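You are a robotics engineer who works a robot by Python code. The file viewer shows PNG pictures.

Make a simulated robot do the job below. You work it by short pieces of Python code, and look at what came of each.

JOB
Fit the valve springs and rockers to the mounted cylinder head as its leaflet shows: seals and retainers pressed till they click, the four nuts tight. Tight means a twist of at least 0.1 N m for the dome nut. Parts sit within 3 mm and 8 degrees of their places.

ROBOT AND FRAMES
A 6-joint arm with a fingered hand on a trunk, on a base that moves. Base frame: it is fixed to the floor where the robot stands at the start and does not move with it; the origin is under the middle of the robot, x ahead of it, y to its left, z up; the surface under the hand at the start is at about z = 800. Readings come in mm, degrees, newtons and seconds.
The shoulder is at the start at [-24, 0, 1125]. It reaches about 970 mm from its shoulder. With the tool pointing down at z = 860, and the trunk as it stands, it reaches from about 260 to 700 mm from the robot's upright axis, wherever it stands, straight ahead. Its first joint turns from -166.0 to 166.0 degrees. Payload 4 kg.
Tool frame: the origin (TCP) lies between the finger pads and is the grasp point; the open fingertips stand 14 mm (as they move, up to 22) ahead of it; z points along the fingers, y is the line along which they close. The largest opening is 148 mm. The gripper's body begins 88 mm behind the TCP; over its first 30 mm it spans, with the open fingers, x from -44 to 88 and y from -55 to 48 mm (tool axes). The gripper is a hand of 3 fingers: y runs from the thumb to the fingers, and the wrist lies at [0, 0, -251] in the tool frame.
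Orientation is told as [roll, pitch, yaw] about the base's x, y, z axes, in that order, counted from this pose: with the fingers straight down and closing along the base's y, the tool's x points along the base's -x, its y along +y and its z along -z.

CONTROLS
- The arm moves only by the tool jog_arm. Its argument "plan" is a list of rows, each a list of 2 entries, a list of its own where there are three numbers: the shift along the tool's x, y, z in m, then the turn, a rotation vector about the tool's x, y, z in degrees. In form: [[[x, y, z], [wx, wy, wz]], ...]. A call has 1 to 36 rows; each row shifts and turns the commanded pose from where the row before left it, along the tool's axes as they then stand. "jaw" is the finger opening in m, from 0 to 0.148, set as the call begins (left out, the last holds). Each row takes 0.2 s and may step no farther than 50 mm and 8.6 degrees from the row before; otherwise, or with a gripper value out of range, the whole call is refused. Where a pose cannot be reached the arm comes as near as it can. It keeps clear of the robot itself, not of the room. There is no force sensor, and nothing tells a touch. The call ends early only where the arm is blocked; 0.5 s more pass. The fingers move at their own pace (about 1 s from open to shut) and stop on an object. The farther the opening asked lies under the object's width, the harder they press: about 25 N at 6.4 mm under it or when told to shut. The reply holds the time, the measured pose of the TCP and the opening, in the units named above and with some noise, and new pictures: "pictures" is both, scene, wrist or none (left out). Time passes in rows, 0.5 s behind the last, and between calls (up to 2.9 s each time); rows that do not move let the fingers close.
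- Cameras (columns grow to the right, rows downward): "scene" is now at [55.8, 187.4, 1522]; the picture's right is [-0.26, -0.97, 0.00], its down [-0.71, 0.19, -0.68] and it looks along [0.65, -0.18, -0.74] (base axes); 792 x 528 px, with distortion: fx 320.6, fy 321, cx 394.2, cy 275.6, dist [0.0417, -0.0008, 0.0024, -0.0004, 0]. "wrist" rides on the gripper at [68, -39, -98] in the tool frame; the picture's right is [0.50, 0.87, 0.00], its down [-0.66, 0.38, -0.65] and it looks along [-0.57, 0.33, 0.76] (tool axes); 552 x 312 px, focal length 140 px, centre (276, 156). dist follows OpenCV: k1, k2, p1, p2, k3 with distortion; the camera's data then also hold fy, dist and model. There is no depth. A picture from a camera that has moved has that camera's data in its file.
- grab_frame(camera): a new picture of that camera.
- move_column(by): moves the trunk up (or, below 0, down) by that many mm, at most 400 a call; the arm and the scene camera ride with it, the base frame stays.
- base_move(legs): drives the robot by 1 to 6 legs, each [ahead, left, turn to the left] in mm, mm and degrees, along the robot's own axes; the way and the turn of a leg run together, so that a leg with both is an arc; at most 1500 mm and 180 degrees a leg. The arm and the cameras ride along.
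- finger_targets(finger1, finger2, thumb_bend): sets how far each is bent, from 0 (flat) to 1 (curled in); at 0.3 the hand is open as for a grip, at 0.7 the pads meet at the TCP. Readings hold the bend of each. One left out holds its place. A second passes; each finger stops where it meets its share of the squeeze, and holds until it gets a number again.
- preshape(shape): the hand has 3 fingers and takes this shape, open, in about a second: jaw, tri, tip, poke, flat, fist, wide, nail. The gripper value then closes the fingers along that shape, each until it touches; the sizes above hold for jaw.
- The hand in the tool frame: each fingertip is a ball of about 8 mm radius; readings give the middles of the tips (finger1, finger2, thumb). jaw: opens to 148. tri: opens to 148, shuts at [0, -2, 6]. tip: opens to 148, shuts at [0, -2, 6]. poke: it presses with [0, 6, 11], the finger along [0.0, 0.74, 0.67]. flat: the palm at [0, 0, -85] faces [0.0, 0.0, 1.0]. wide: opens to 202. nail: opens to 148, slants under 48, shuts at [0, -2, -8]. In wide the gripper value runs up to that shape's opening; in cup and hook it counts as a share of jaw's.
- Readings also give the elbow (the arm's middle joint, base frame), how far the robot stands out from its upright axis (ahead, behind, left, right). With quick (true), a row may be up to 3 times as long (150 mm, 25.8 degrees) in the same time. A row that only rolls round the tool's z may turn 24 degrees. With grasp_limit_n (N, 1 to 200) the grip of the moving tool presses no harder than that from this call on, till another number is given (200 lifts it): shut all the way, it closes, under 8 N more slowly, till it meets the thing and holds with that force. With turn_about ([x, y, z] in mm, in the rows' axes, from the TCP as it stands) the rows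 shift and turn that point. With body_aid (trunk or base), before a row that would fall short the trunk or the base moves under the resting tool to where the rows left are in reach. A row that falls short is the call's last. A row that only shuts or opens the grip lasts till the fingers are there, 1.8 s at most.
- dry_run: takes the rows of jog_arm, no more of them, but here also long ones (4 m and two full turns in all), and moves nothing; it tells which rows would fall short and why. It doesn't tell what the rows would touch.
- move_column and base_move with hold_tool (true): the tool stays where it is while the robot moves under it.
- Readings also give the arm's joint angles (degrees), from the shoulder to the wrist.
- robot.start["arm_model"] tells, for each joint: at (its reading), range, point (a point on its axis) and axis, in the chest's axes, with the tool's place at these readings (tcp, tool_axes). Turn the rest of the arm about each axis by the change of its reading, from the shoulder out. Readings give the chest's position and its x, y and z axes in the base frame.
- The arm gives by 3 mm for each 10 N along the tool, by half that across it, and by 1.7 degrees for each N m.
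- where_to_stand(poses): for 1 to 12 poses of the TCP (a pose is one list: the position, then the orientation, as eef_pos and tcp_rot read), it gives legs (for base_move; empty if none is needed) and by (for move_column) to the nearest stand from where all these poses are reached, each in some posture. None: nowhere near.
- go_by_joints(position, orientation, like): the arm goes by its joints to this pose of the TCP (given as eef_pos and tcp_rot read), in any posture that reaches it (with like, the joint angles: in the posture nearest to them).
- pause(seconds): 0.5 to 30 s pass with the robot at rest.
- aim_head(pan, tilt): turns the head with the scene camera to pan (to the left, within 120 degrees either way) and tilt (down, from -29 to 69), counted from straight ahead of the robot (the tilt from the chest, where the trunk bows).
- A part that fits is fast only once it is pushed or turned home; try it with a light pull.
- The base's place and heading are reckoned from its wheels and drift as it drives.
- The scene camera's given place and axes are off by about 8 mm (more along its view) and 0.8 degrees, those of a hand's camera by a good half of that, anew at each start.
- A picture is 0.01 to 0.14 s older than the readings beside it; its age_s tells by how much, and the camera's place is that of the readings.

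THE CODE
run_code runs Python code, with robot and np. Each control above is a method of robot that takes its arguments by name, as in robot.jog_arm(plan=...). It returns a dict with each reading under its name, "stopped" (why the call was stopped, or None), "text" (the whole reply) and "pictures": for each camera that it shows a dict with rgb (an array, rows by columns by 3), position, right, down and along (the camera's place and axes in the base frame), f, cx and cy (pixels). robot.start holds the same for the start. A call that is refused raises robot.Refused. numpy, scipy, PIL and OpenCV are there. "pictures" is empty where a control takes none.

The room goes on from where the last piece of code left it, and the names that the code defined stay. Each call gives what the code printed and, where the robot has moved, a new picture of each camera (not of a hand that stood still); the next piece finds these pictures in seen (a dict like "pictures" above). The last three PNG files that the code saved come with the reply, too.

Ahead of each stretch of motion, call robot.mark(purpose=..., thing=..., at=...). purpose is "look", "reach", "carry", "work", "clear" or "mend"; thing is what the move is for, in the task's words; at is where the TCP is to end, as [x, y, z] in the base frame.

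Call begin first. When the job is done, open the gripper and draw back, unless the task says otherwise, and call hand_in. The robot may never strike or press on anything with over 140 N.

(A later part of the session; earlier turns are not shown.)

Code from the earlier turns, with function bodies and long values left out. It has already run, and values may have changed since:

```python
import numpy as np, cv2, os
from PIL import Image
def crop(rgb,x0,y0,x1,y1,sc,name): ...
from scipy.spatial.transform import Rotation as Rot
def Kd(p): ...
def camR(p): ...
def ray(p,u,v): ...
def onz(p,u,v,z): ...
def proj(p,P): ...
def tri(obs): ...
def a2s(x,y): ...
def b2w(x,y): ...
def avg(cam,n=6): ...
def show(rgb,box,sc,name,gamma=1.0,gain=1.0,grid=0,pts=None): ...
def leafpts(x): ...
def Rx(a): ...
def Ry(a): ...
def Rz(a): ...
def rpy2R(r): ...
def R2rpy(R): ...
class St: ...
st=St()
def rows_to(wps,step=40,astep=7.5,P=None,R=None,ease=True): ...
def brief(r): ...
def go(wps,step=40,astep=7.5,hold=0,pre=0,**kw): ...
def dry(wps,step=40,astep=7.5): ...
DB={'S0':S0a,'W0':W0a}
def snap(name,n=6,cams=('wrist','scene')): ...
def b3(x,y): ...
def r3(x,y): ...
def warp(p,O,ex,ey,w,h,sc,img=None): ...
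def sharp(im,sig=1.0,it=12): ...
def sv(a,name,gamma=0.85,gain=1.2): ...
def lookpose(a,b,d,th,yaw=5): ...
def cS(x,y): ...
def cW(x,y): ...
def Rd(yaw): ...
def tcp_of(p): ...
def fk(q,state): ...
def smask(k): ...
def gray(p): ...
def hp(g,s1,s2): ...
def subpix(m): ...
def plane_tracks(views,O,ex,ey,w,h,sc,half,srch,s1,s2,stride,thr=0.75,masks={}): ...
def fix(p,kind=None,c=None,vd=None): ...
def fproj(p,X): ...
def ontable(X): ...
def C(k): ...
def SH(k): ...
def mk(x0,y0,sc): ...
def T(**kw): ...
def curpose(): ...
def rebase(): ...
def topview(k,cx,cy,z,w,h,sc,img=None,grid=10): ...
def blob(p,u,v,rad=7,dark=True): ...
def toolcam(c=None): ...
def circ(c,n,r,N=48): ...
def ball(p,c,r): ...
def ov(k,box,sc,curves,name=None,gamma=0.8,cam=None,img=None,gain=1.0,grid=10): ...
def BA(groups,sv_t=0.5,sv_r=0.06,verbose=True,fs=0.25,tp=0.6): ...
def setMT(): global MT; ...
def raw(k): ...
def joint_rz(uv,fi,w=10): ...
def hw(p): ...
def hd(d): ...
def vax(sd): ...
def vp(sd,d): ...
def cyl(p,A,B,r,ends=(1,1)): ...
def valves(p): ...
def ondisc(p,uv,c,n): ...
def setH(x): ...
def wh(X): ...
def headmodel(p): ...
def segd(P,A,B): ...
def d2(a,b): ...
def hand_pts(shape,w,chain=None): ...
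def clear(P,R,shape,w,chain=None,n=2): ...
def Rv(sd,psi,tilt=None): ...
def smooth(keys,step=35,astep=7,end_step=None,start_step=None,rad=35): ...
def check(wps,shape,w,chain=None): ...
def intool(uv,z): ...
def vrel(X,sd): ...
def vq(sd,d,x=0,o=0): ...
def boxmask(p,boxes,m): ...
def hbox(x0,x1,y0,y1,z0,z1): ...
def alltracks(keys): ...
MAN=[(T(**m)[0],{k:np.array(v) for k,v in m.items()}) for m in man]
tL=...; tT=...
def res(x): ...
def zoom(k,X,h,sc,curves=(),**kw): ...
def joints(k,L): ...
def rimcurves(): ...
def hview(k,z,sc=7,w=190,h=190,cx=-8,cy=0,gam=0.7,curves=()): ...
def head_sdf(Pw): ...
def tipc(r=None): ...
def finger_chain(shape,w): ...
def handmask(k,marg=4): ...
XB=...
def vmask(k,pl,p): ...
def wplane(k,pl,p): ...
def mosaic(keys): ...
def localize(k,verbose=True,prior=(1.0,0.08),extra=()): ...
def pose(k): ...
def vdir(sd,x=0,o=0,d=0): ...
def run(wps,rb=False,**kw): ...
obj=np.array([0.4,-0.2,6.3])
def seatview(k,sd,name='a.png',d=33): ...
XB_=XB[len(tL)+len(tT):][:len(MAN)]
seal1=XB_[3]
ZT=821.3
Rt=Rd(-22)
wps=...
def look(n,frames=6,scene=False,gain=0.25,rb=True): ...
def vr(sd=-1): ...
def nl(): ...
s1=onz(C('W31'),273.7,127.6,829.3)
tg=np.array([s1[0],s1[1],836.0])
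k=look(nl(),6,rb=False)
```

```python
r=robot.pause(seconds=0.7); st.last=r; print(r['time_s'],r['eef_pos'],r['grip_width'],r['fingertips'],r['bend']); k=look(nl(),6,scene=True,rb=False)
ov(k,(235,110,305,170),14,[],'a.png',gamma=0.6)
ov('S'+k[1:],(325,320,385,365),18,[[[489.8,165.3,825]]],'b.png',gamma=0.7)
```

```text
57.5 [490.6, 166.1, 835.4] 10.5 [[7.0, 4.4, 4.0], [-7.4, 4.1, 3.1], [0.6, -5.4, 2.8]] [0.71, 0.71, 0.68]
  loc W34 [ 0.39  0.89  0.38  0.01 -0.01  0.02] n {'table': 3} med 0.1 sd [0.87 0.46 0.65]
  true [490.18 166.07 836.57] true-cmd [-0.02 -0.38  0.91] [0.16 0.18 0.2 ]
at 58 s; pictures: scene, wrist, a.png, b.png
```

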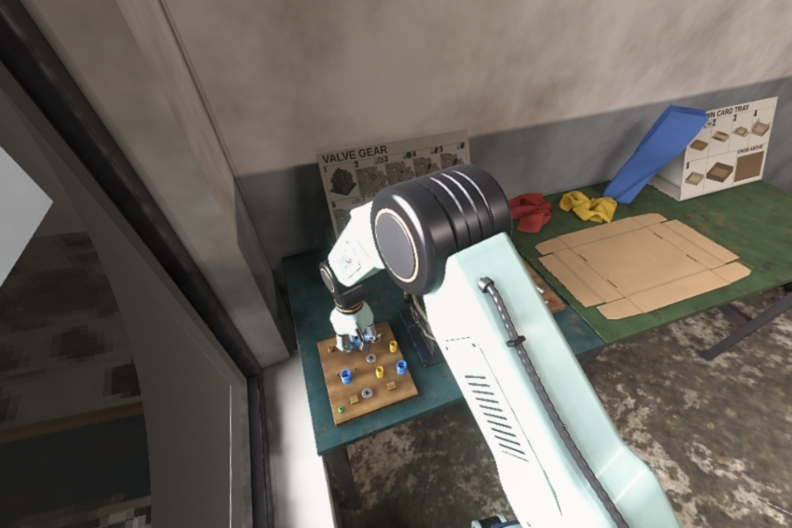

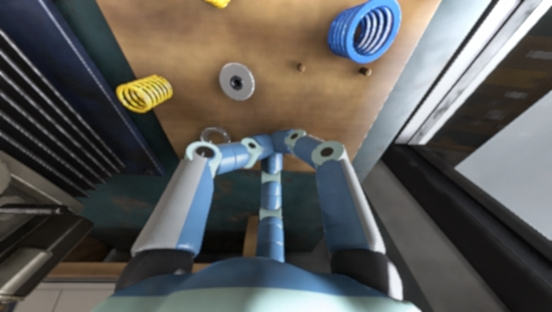

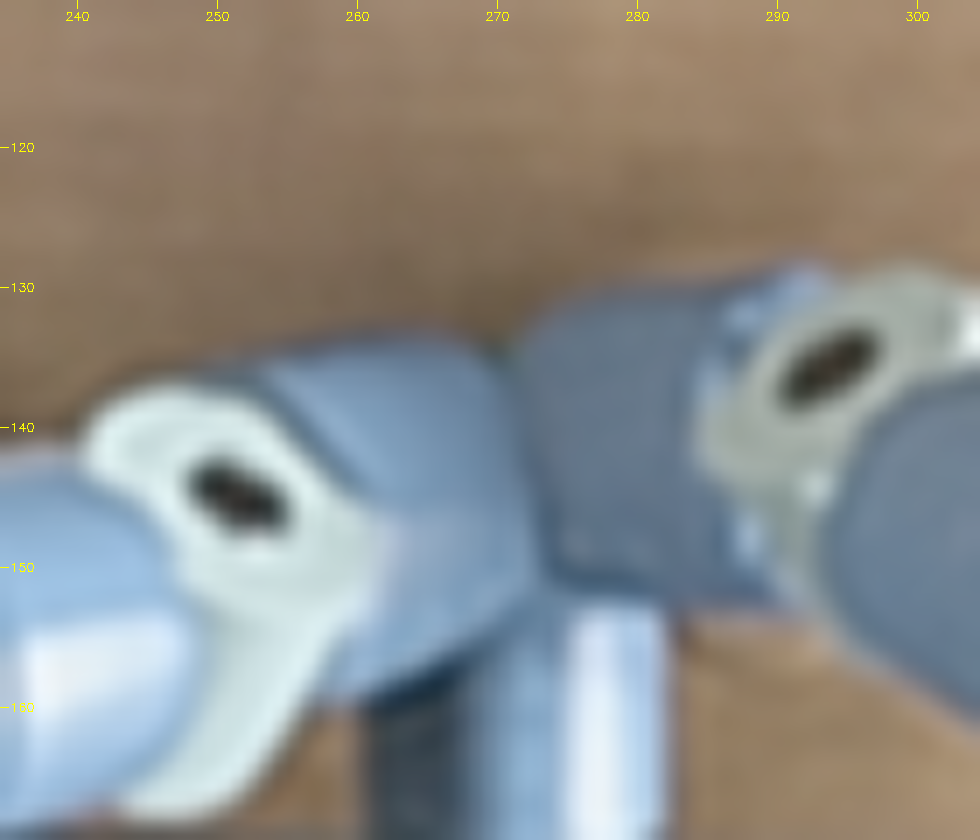

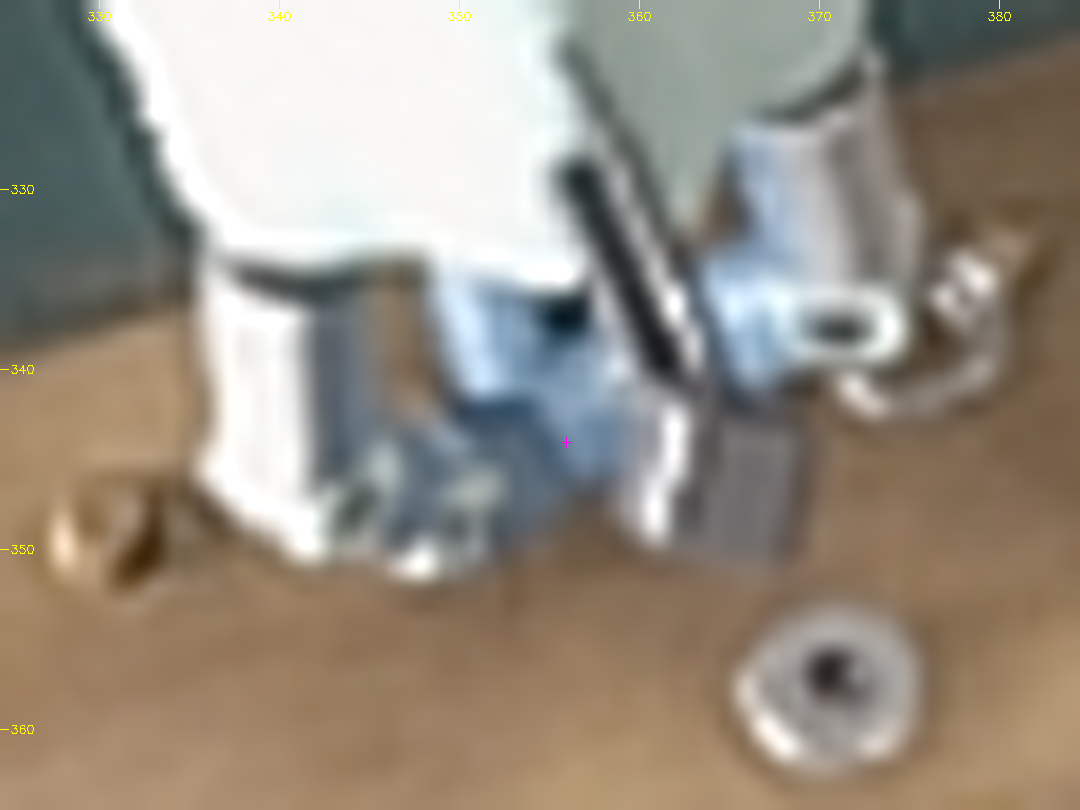

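```python
robot.mark(purpose='mend',thing='valve stem seal',at=[float(x) for x in st.P])
run([(st.P,st.R,50)],hold=1,jaw=0.020); print(tipc()); k=look(nl(),6,rb=False)
ov(k,(235,110,305,170),14,[circ([s1[0],s1[1],ZT],[0,0,1],6.5),circ([s1[0],s1[1],ZT+8],[0,0,1],5)],'a.png',gamma=0.6)
```

```text
t 58.5 pos [490.6, 166.2, 834.5] rot [0.0, 0.4, -21.9] w 20.9 stop None | err [ 0.39 -0.25 -1.16] aerr [0.11 0.29 0.06] | q [-17.7, 41.8, 0.0, 94.9, -3.5, 36.3, -47.8]
  tips [[15.5, 9.1, 6.3], [-16.3, 9.8, 6.0], [0.2, -18.2, 6.3]] [0.65, 0.65, 0.64]
(array([-0.6 ,  0.19,  6.2 ]), np.float64(18.405454137908233))
  loc W35 [ 0.14  1.04  0.32  0.01 -0.01  0.03] n {'table': 10} med 0.36 sd [0.84 0.41 0.63]
  true [489.84 166.36 835.53] true-cmd [-0.37 -0.08 -0.13] [0.11 0.24 0.23]
at 59 s; pictures: scene, wrist, a.png
```

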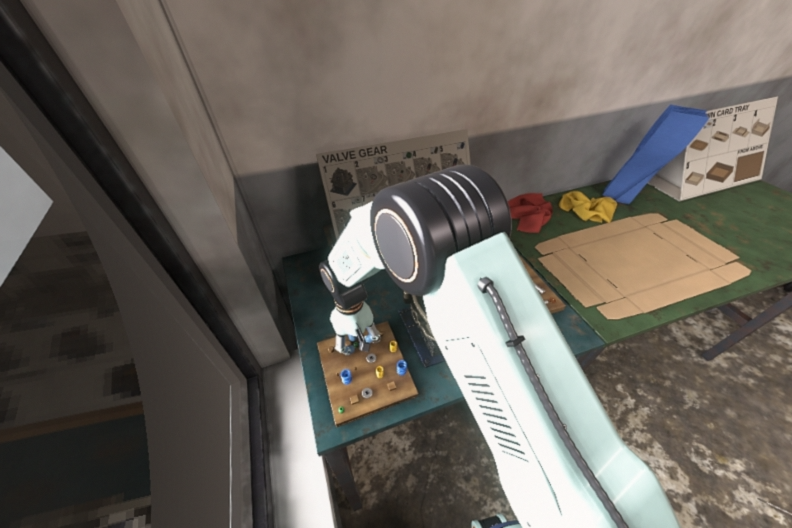

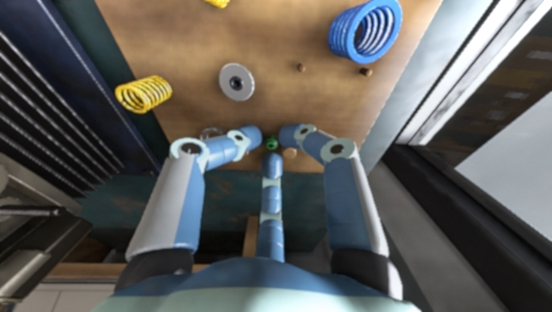

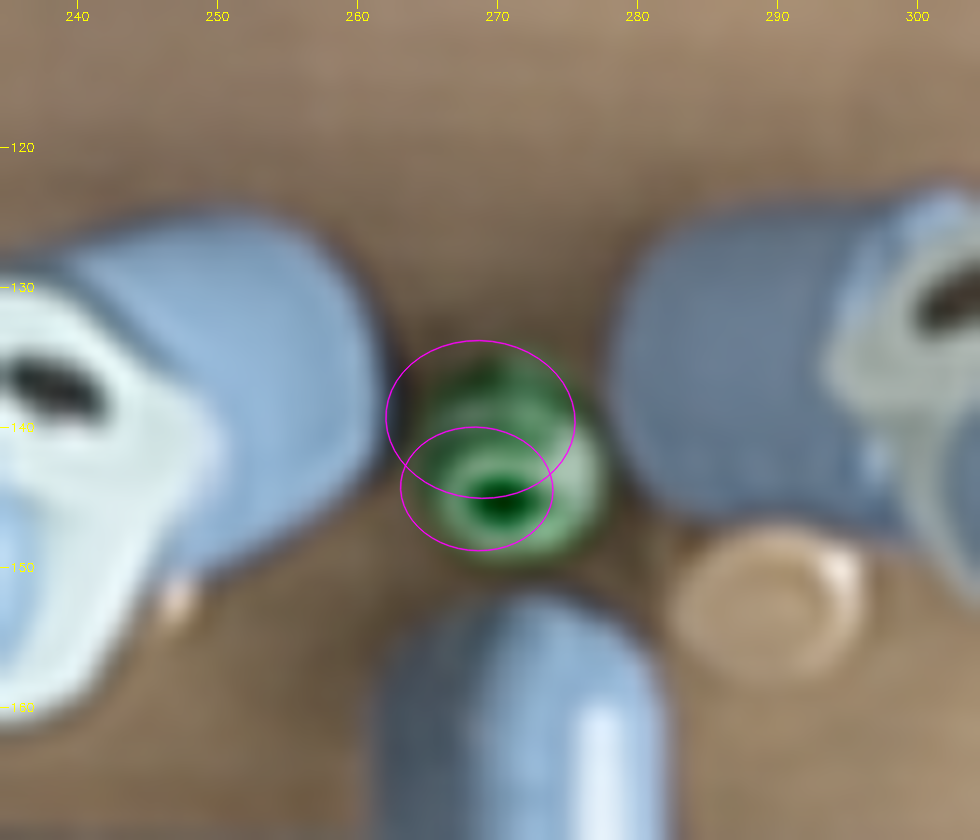

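```python
run([(st.P+[0.4,0.6,-0.5],st.R,50)],hold=4,jaw=0.0,grasp_limit_n=3); print(tipc()); k=look(nl(),6,rb=False)
ov(k,(235,110,305,170),14,[],'a.png',gamma=0.6)
```

```text
t 59.8 pos [490.7, 165.9, 834.5] rot [0.0, 0.4, -21.9] w 7.4 stop None | err [ 0.09 -1.15 -0.66] aerr [0.11 0.29 0.06] | q [-17.6, 41.8, 0.0, 94.8, -3.5, 36.5, -47.9]
  tips [[9.3, 5.2, 5.4], [-10.0, 6.5, 5.0], [0.4, -11.4, 5.1]] [0.69, 0.69, 0.68]
(array([-0.75, -0.1 ,  5.17]), np.float64(11.361140853808925))
  loc W36 [ 0.28  0.97  0.26  0.01 -0.01  0.03] n {'table': 4} med 0.14 sd [0.86 0.44 0.65]
  true [490.2  165.89 835.52] true-cmd [-0.4  -1.16  0.36] [0.12 0.28 0.2 ]
at 60 s; pictures: scene, wrist, a.png
```

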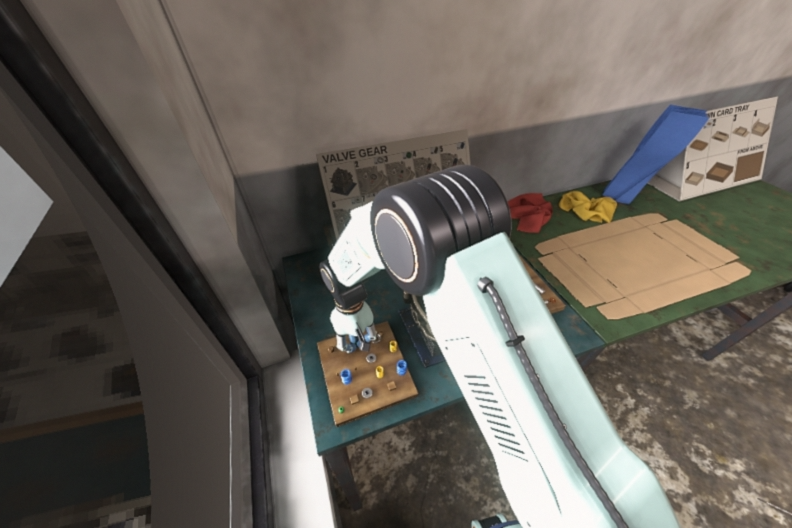

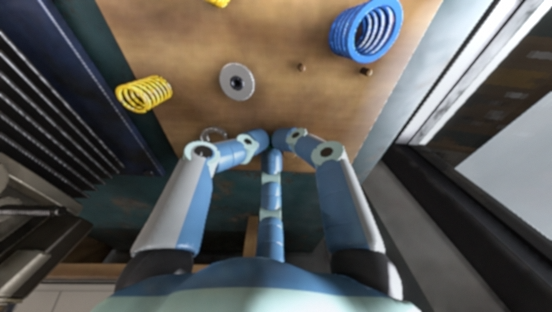

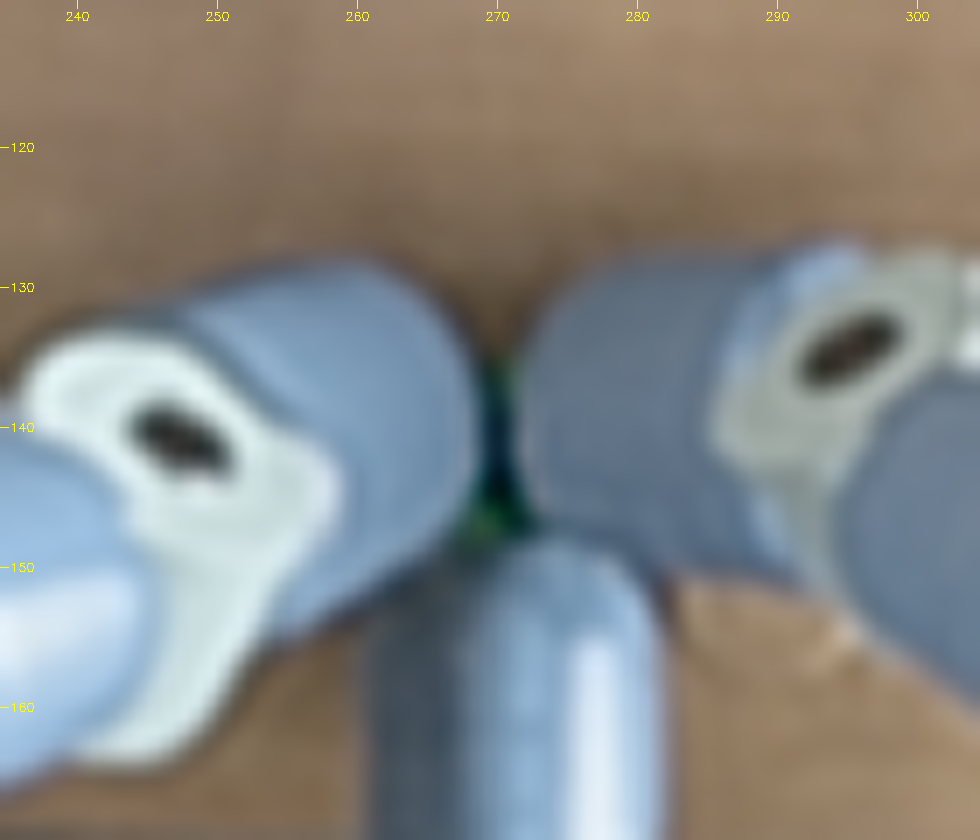

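```python
def strip(k,sd,w=8,d0=-6,d1=26,sc=14):
    p=C(k); a=vax(sd); vw=vp(sd,5)-p['position']; n=np.cross(a,vw); n/=np.linalg.norm(n)
    im=warp(p,vp(sd,d0)-w*n,n,-a,2*w,d1-d0,sc,SH(k)); g=im.mean(2)
    im=np.ascontiguousarray((np.clip(im/255*1.2,0,1)**0.7*255).astype(np.uint8))
    for x in (-2.5,2.5): 
        for y0 in range(0,im.shape[0],40): cv2.line(im,(int((w+x)*sc),y0),(int((w+x)*sc),y0+12),(255,0,255),1)
    cv2.line(im,(0,int(-d0*sc)),(20,int(-d0*sc)),(255,0,255),1); cv2.putText(im,k,(2,12),0,0.45,(255,255,0),1)
    prof=g[int((3-d0)*sc):int((12-d0)*sc)].mean(0); gr=np.gradient(cv2.GaussianBlur(np.log(prof+10)[None],(0,0),3)[0]); xs=(np.arange(len(prof))+.5)/sc-w
    L=(xs>-4.2)&(xs<-1.2); Rr=(xs>1.2)&(xs<4.2); xl=xs[L][np.argmax(abs(gr[L]))]; xr=xs[Rr][np.argmax(abs(gr[Rr]))]
    ex=hd([1,0,0]); eo=np.cross(a,ex)*sd
    print(k,'n(x,o)',np.array([n@ex,n@eo]),'edges',round(xl,2),round(xr,2),'mid',round((xl+xr)/2,2))
    return im
ks=['W1','W6','W12','W15','W19','W24','W27','W30','W17','W25','W26','W20','W28','SM']
ims=[strip(k,-1) for k in ks]
Image.fromarray(np.vstack([np.hstack(ims[:7]),np.hstack(ims[7:])])).save('a.png')
```

```text
W1 n(x,o) [ 0.87 -0.49] edges -3.11 1.75 mid -0.68
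W6 n(x,o) [ 0.78 -0.62] edges -1.25 2.61 mid 0.68
W12 n(x,o) [ 0.69 -0.72] edges -3.04 2.46 mid -0.29
W15 n(x,o) [ 0.66 -0.75] edges -2.54 2.96 mid 0.21
W19 n(x,o) [ 0.56 -0.83] edges -3.68 2.75 mid -0.46
W24 n(x,o) [ 0.56 -0.83] edges -1.25 2.32 mid 0.54
W27 n(x,o) [ 0.61 -0.79] edges -3.82 2.32 mid -0.75
W30 n(x,o) [ 0.62 -0.79] edges -3.25 2.61 mid -0.32
W17 n(x,o) [1.   0.04] edges -2.68 1.46 mid -0.61
W25 n(x,o) [1.   0.06] edges -2.61 1.54 mid -0.54
W26 n(x,o) [1.   0.04] edges -1.25 1.96 mid 0.36
W20 n(x,o) [ 0.53 -0.85] edges -3.89 1.39 mid -1.25
W28 n(x,o) [ 0.6 -0.8] edges -3.04 2.25 mid -0.39
SM n(x,o) [ 0.8 -0.6] edges -2.46 2.32 mid -0.07
at 60 s; pictures: a.png
```

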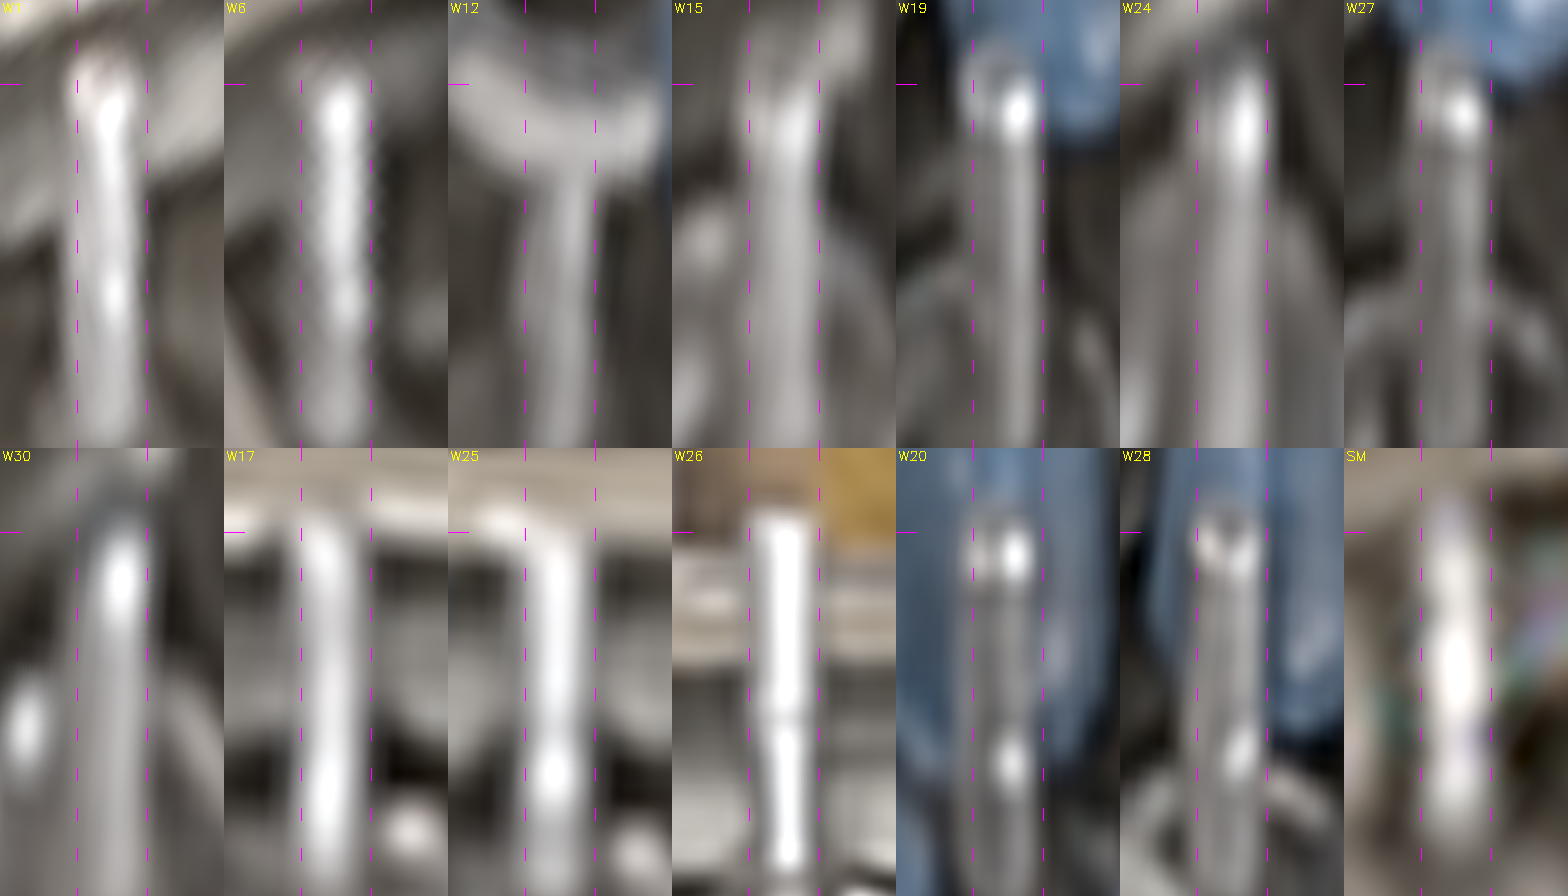

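```python
VO={-1:np.array([-0.25,0.4]),1:np.array([0.,0.])}
def vq(sd,d,x=0,o=0):
    a=vax(sd); ex=hd([1,0,0]); eo=np.cross(a,ex)*sd; return vp(sd,d)+(x+VO[sd][0])*ex+(o+VO[sd][1])*eo
def vrel(X,sd):
    a=vax(sd); ex=hd([1,0,0]); eo=np.cross(a,ex)*sd; D=np.array(X)-vq(sd,0); return np.array([D@ex,D@eo,-D@a])
robot.mark(purpose='carry',thing='valve stem seal',at=[float(x) for x in vp(-1,14)])
run([(st.P+[0,0,z],st.R,50) for z in (6,14,26,44,68)]); print(tipc()); k=look(nl(),10,scene=True)
tc=toolcam(); c_=tipc()[0]
ov(k,(245,120,295,160),22,[circ([c_[0],c_[1],14.2],[0,0,1],6.3),circ([c_[0],c_[1],6.2],[0,0,1],4.6)],'a.png',gamma=0.6,cam=tc)
ov('S'+k[1:],(325,305,395,365),16,[[[489.8,165.3,825]]],'b.png',gamma=0.7)
```

```text
t 61.3 pos [490.8, 164.3, 903.1] rot [0.1, 0.4, -21.9] w 0.0 stop None | err [ 0.19 -2.75 -0.06] aerr [0.21 0.25 0.06] | q [-17.8, 34.5, 0.0, 94.9, -3.0, 43.5, -48.3]
  tips [[7.2, 3.3, 6.1], [-5.6, 4.0, 7.6], [0.2, -7.0, 7.7]] [0.7, 0.7, 0.7]
(array([0.61, 0.25, 7.13]), np.float64(7.259148400767417))
  loc W37 [-0.01  0.05  0.82 -0.08 -0.08  0.02] n {'rim': 2, 'table': 3, 'leaf': 9} med 0.15 sd [0.43 0.44 0.38]
  true [490.48 165.05 904.19] true-cmd [-0.13 -2.    1.02] [0.05 0.12 0.21]
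at 61 s; pictures: scene, wrist, a.png, b.png
```

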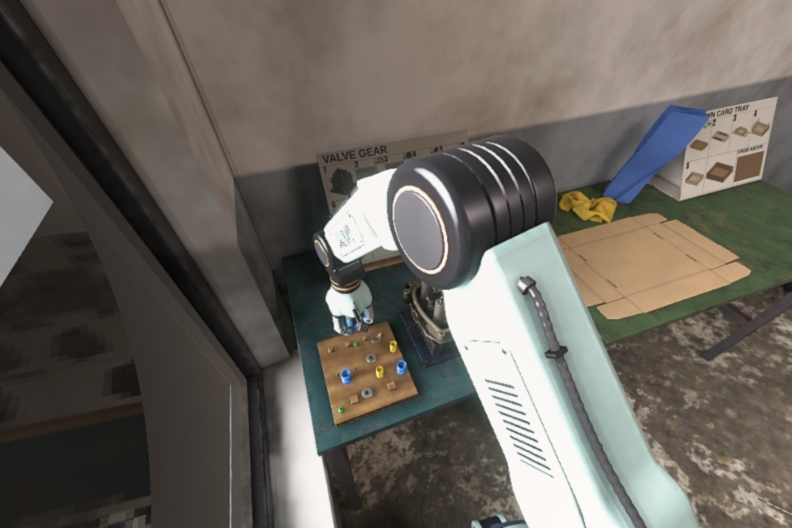

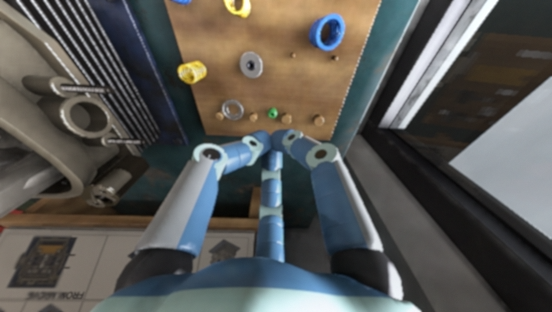

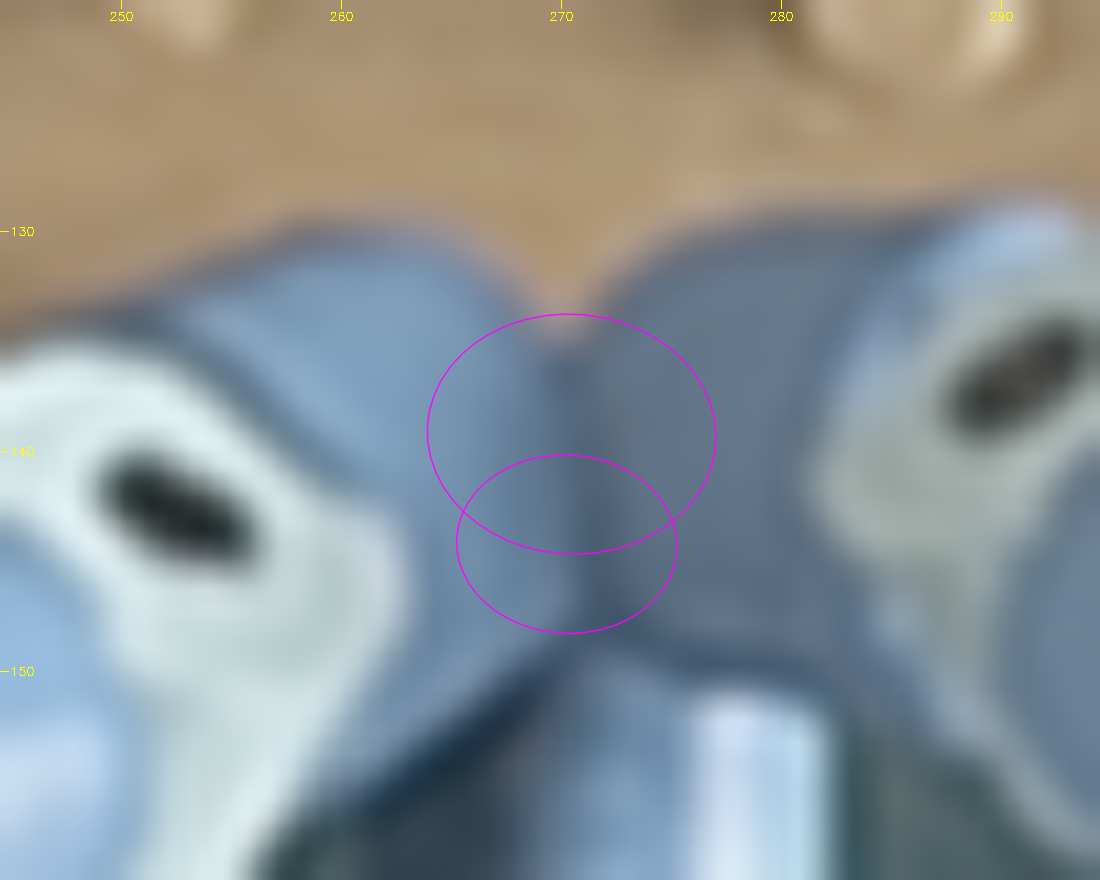

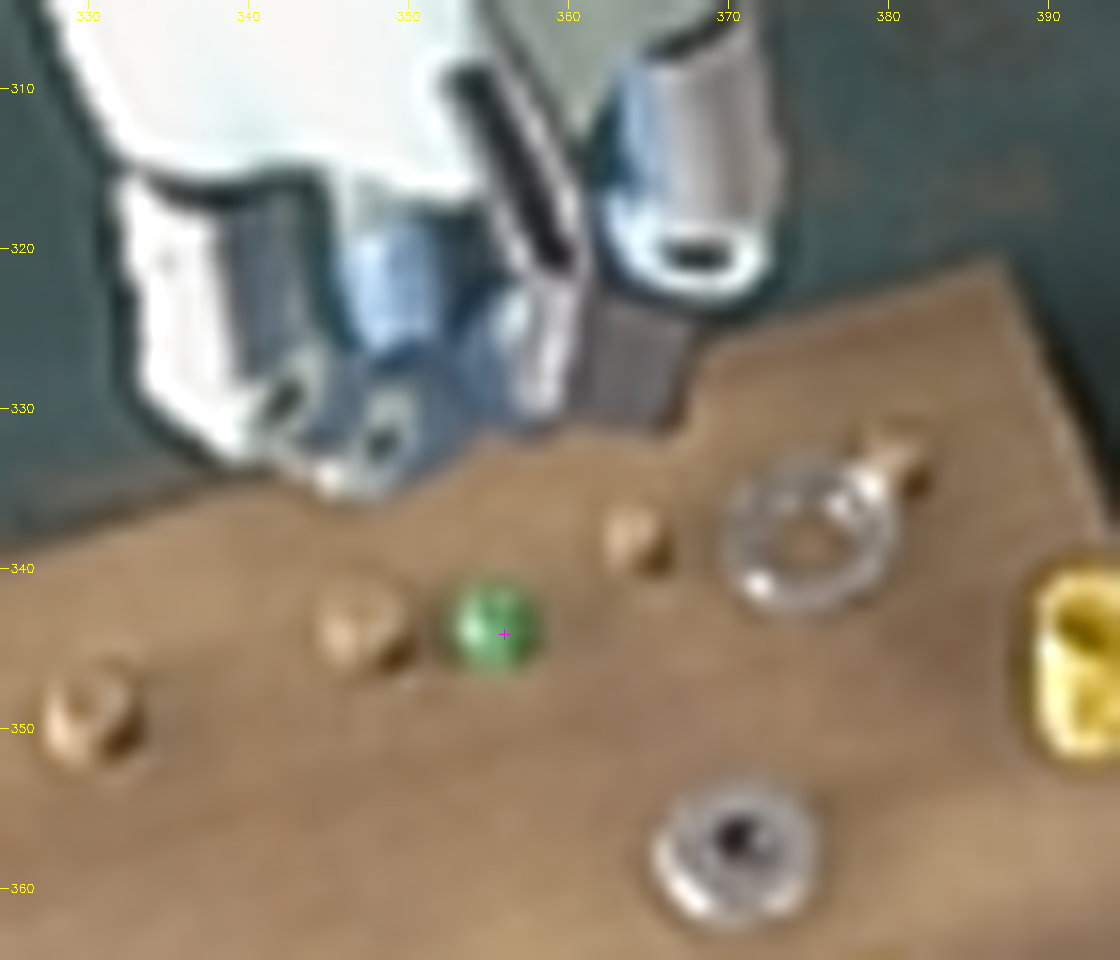

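```python
ov(k,(255,95,290,130),24,[circ([s1[0],s1[1],ZT],[0,0,1],6.5),circ([s1[0],s1[1],ZT+8],[0,0,1],5)],'b.png',gamma=0.7)
robot.mark(purpose='mend',thing='valve stem seal',at=[float(s1[0]),float(s1[1]),822.])
r=robot.preshape(shape='nail'); st.last=r
tg=np.array([s1[0]+0.8,s1[1]+1,846.])
wps=[(st.P+(tg-st.P)*t,Rt,50) for t in (0.06,0.13,0.22,0.35,0.52,0.7,0.87,1)]
run(wps,jaw=0.023,grasp_limit_n=200,hold=1); k=look(nl(),8)
ov(k,(230,105,310,175),16,[circ([s1[0],s1[1],ZT],[0,0,1],6.5),circ([s1[0],s1[1],ZT+8],[0,0,1],5)],'a.png',gamma=0.7)
```

```text
t 64.6 pos [490.8, 166.5, 843.2] rot [0.1, -0.2, -21.8] w 28.5 stop None | err [ 0.22  0.19 -2.8 ] aerr [ 0.02 -0.22  0.2 ] | q [-17.9, 40.6, 0.0, 95.4, -4.0, 36.6, -47.2]
  tips [[18.5, 10.0, -7.5], [-16.2, 9.9, -7.8], [0.1, -24.5, -9.5]] [0.69, 0.69, 0.53]
  loc W38 [ 0.72  0.03  0.75 -0.01 -0.03  0.  ] n {'table': 39} med 0.18 sd [0.4  0.35 0.37]
  true [489.73 167.4  844.35] true-cmd [-0.85  1.1  -1.65] [-0.01 -0.21  0.2 ]
at 65 s; pictures: scene, wrist, b.png, a.png
```

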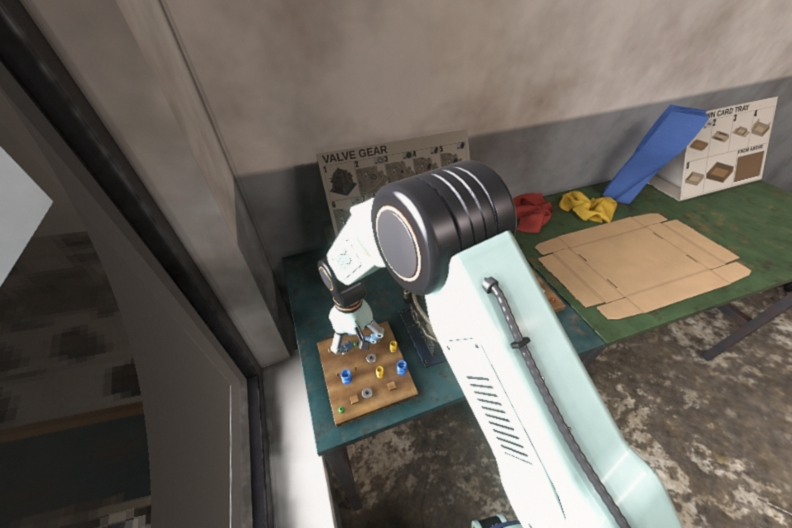

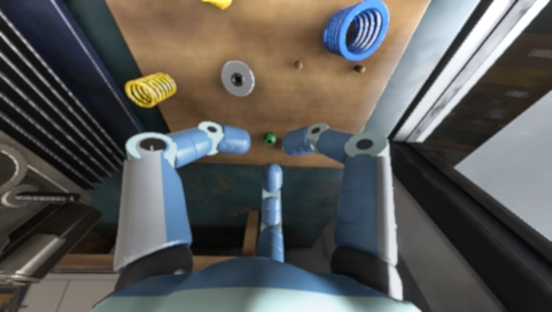

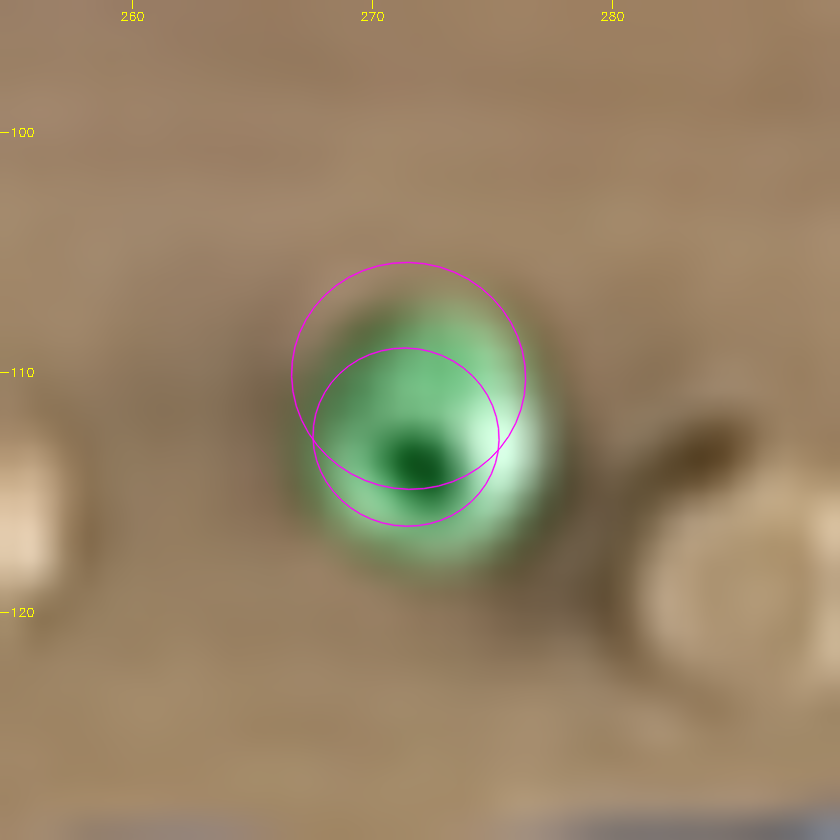

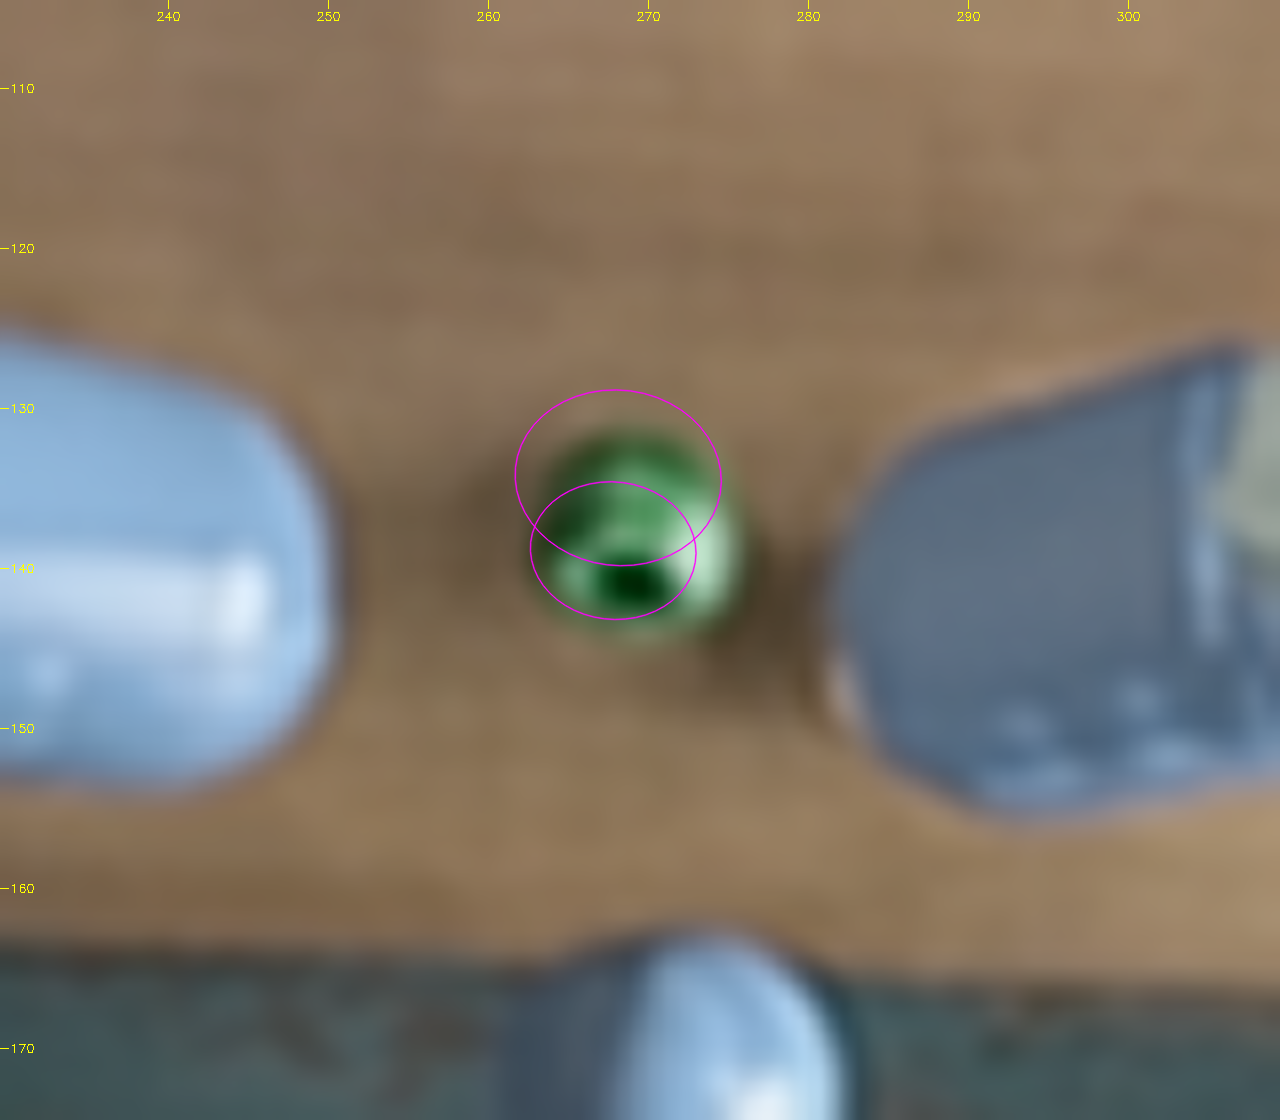

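```python
s1=onz(C(k),269.0,140.9,828.8); print(s1)
tg=np.array([s1[0],s1[1],821.6])
run([(tg+[0,0,z],Rt,50) for z in (14,6,2,0)]); k=look(nl(),6); print(tipc())
ov(k,(235,120,305,180),18,[circ([s1[0],s1[1],ZT],[0,0,1],6.3),circ([s1[0],s1[1],ZT+7.5],[0,0,1],4.6)],'a.png',gamma=0.7)
```

```text
[492.18 166.67 828.8 ]
t 65.7 pos [493.4, 166.3, 819.5] rot [0.1, -0.2, -21.8] w 22.9 stop None | err [ 1.22 -0.37 -2.1 ] aerr [ 0.02 -0.22  0.2 ] | q [-17.6, 43.6, 0.0, 94.2, -4.1, 34.8, -47.3]
  tips [[16.3, 9.4, -7.9], [-16.2, 10.1, -8.0], [-0.7, -19.8, -8.1]] [0.7, 0.7, 0.57]
  loc W39 [-0.85  1.45  1.08  0.02 -0.02  0.03] n {'table': 21} med 0.27 sd [0.55 0.35 0.43]
  true [492.3  166.46 821.92] true-cmd [ 0.12 -0.21  0.32] [-0.03 -0.17  0.18]
(array([-0.17, -0.56, -8.  ]), np.float64(19.248495115645678))
at 66 s; pictures: scene, wrist, a.png
```

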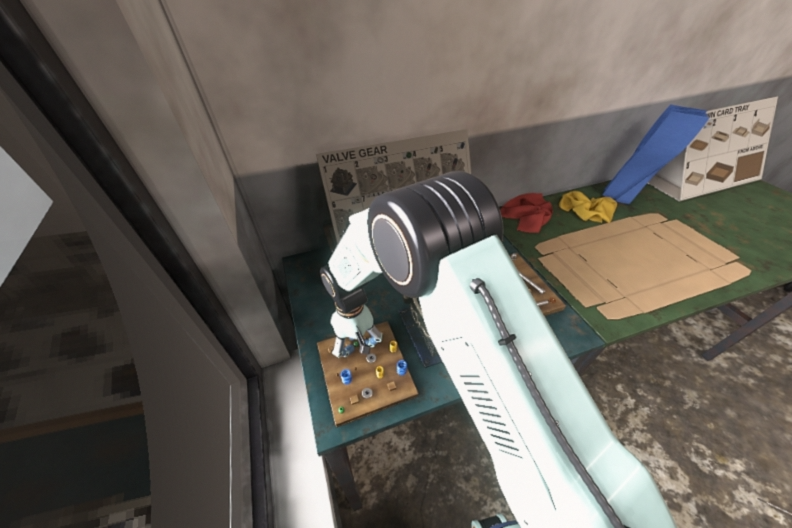

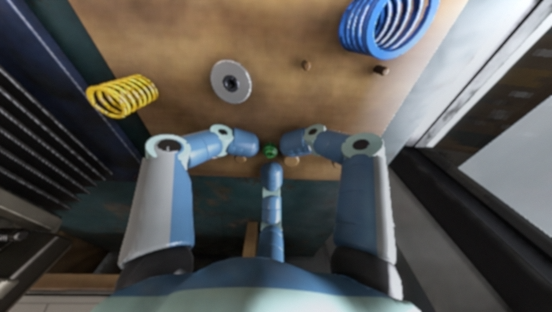

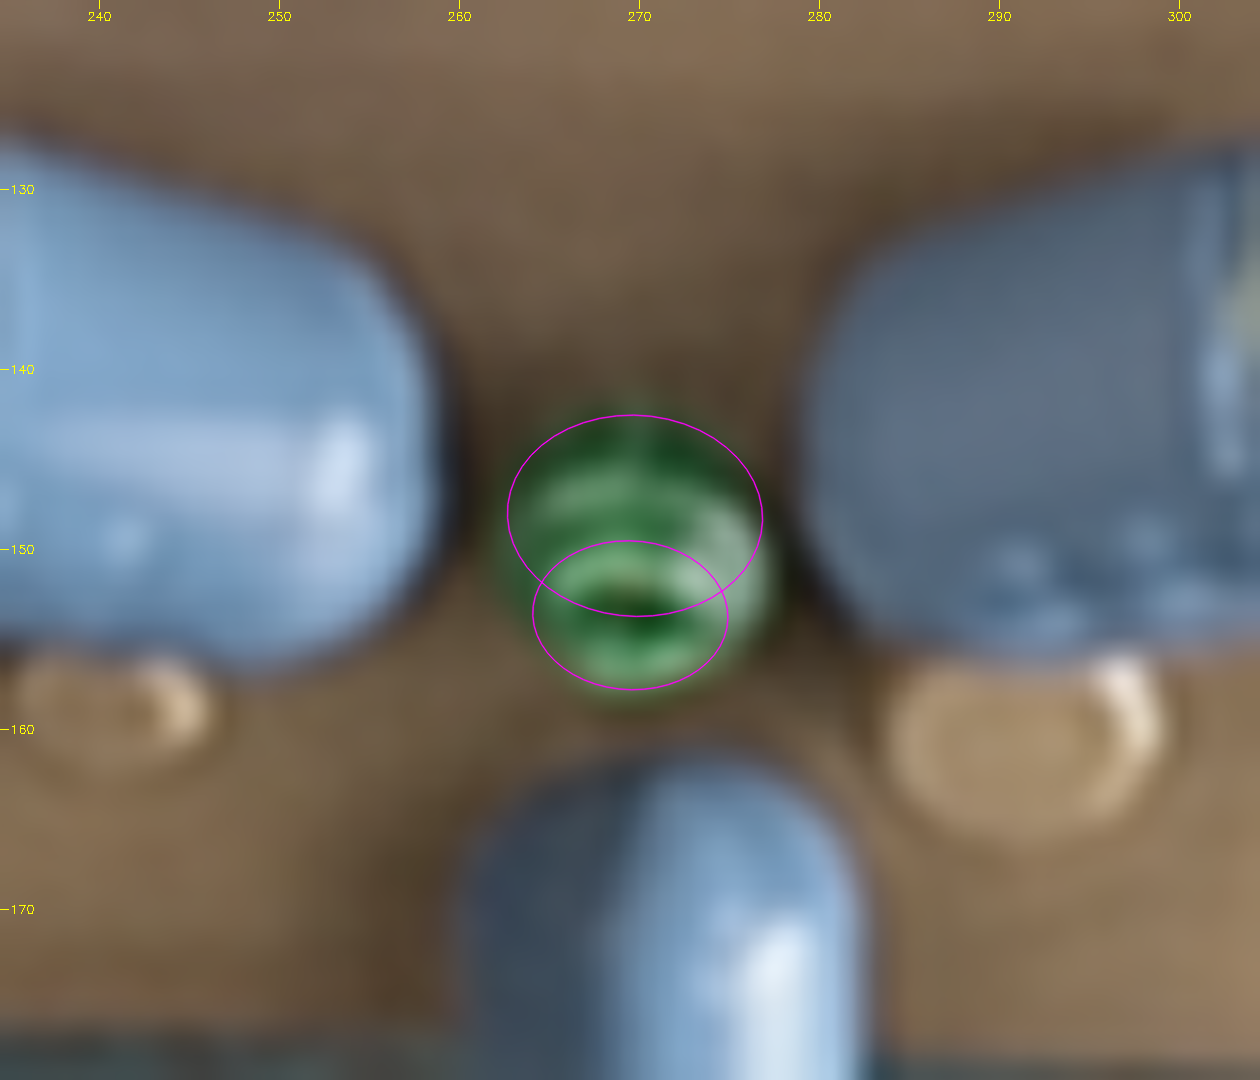

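```python
run([(st.P+[0,0,-1.6],st.R,50)],hold=5,jaw=0.0,grasp_limit_n=5); k=look(nl(),6,rb=False); print(tipc())
ov(k,(235,120,305,180),18,[],'a.png',gamma=0.6)
```

```text
t 66.9 pos [494.2, 165.7, 819.4] rot [0.1, -0.2, -21.8] w 8.6 stop None | err [ 1.9  -0.76 -0.92] aerr [ 0.03 -0.18  0.15] | q [-17.6, 43.7, 0.0, 94.3, -4.1, 34.7, -47.4]
  tips [[10.6, 6.0, -9.0], [-8.4, 5.0, -8.8], [0.3, -12.7, -9.0]] [0.73, 0.74, 0.61]
  loc W40 [-0.56 -0.25  0.5  -0.01 -0.01 -0.  ] n {'table': 15} med 0.27 sd [0.82 0.38 0.56]
  true [493.16 166.15 820.11] true-cmd [ 0.85 -0.31 -0.22] [-0.   -0.17  0.17]
(array([ 1.45, -1.15, -8.93]), np.float64(11.610380759636735))
at 67 s; pictures: scene, wrist, a.png
```

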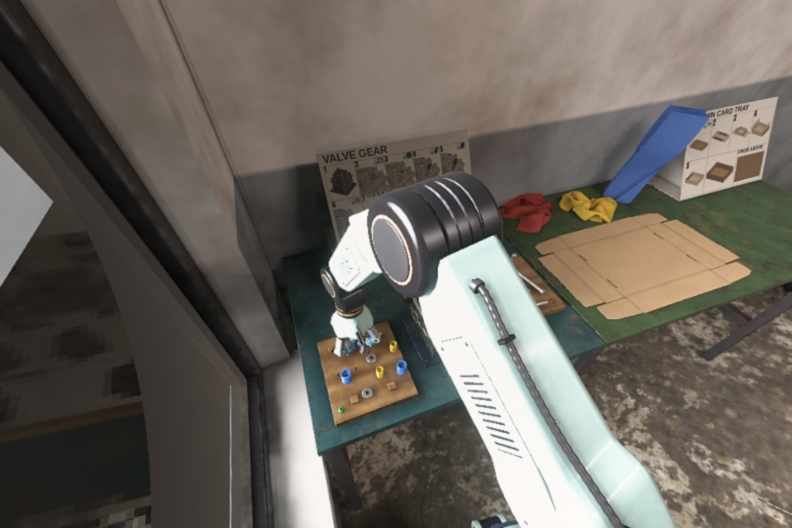

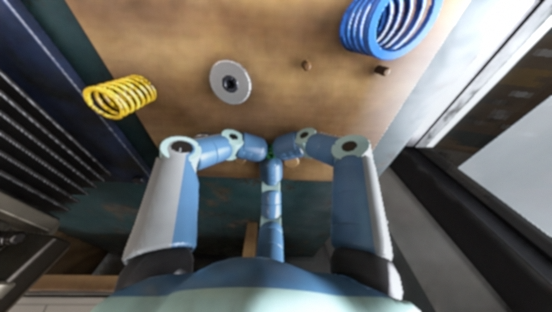

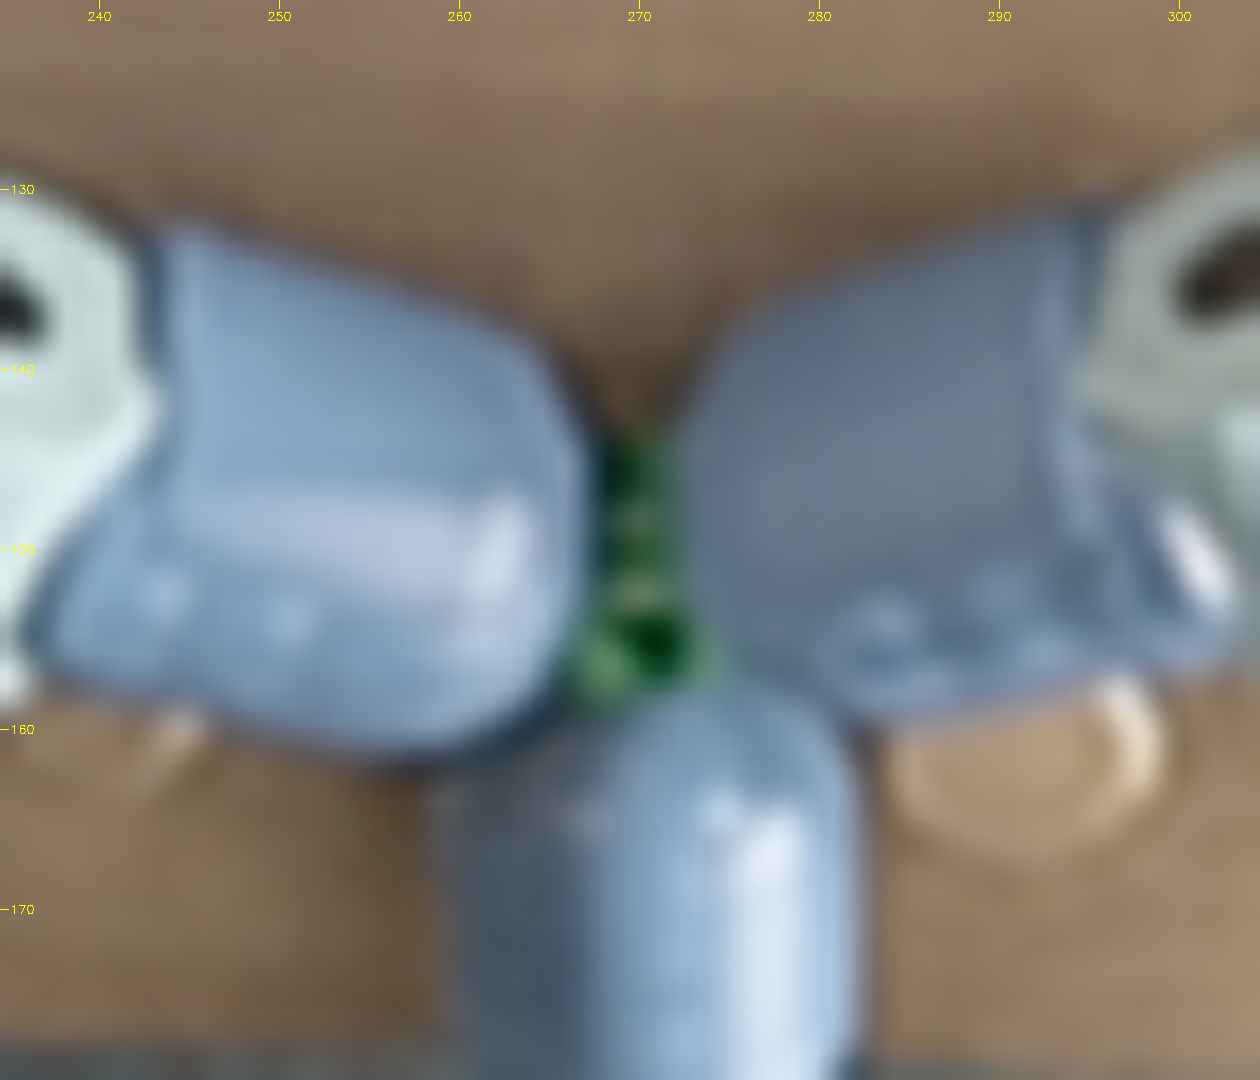

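```python
robot.mark(purpose='carry',thing='valve stem seal',at=[float(x) for x in vp(-1,27)])
run([(st.P+[0,0,z],st.R,50) for z in (8,16,24,40,62)]); print(tipc()); k=look(nl(),12)
ov(k,(245,130,295,170),24,[],'a.png',gamma=0.6)
```

```text
t 68.4 pos [494.6, 165.9, 885.0] rot [0.2, -0.3, -21.8] w 7.5 stop None | err [ 2.3  -0.56  2.68] aerr [ 0.08 -0.31  0.15] | q [-17.9, 36.5, 0.0, 95.0, -3.6, 41.0, -47.7]
  tips [[10.6, 5.7, -8.2], [-8.4, 5.0, -8.8], [0.1, -10.6, -9.1]] [0.73, 0.74, 0.61]
(array([ 1.29,  0.16, -8.7 ]), np.float64(10.83035822144668))
  loc W41 [ 0.04  1.01  0.48  0.02 -0.04  0.05] n {'rim': 1, 'table': 11, 'leaf': 6} med 0.21 sd [0.32 0.38 0.34]
  true [493.06 166.18 884.74] true-cmd [ 0.76 -0.28  2.42] [-0.11 -0.23  0.13]
at 68 s; pictures: scene, wrist, a.png
```

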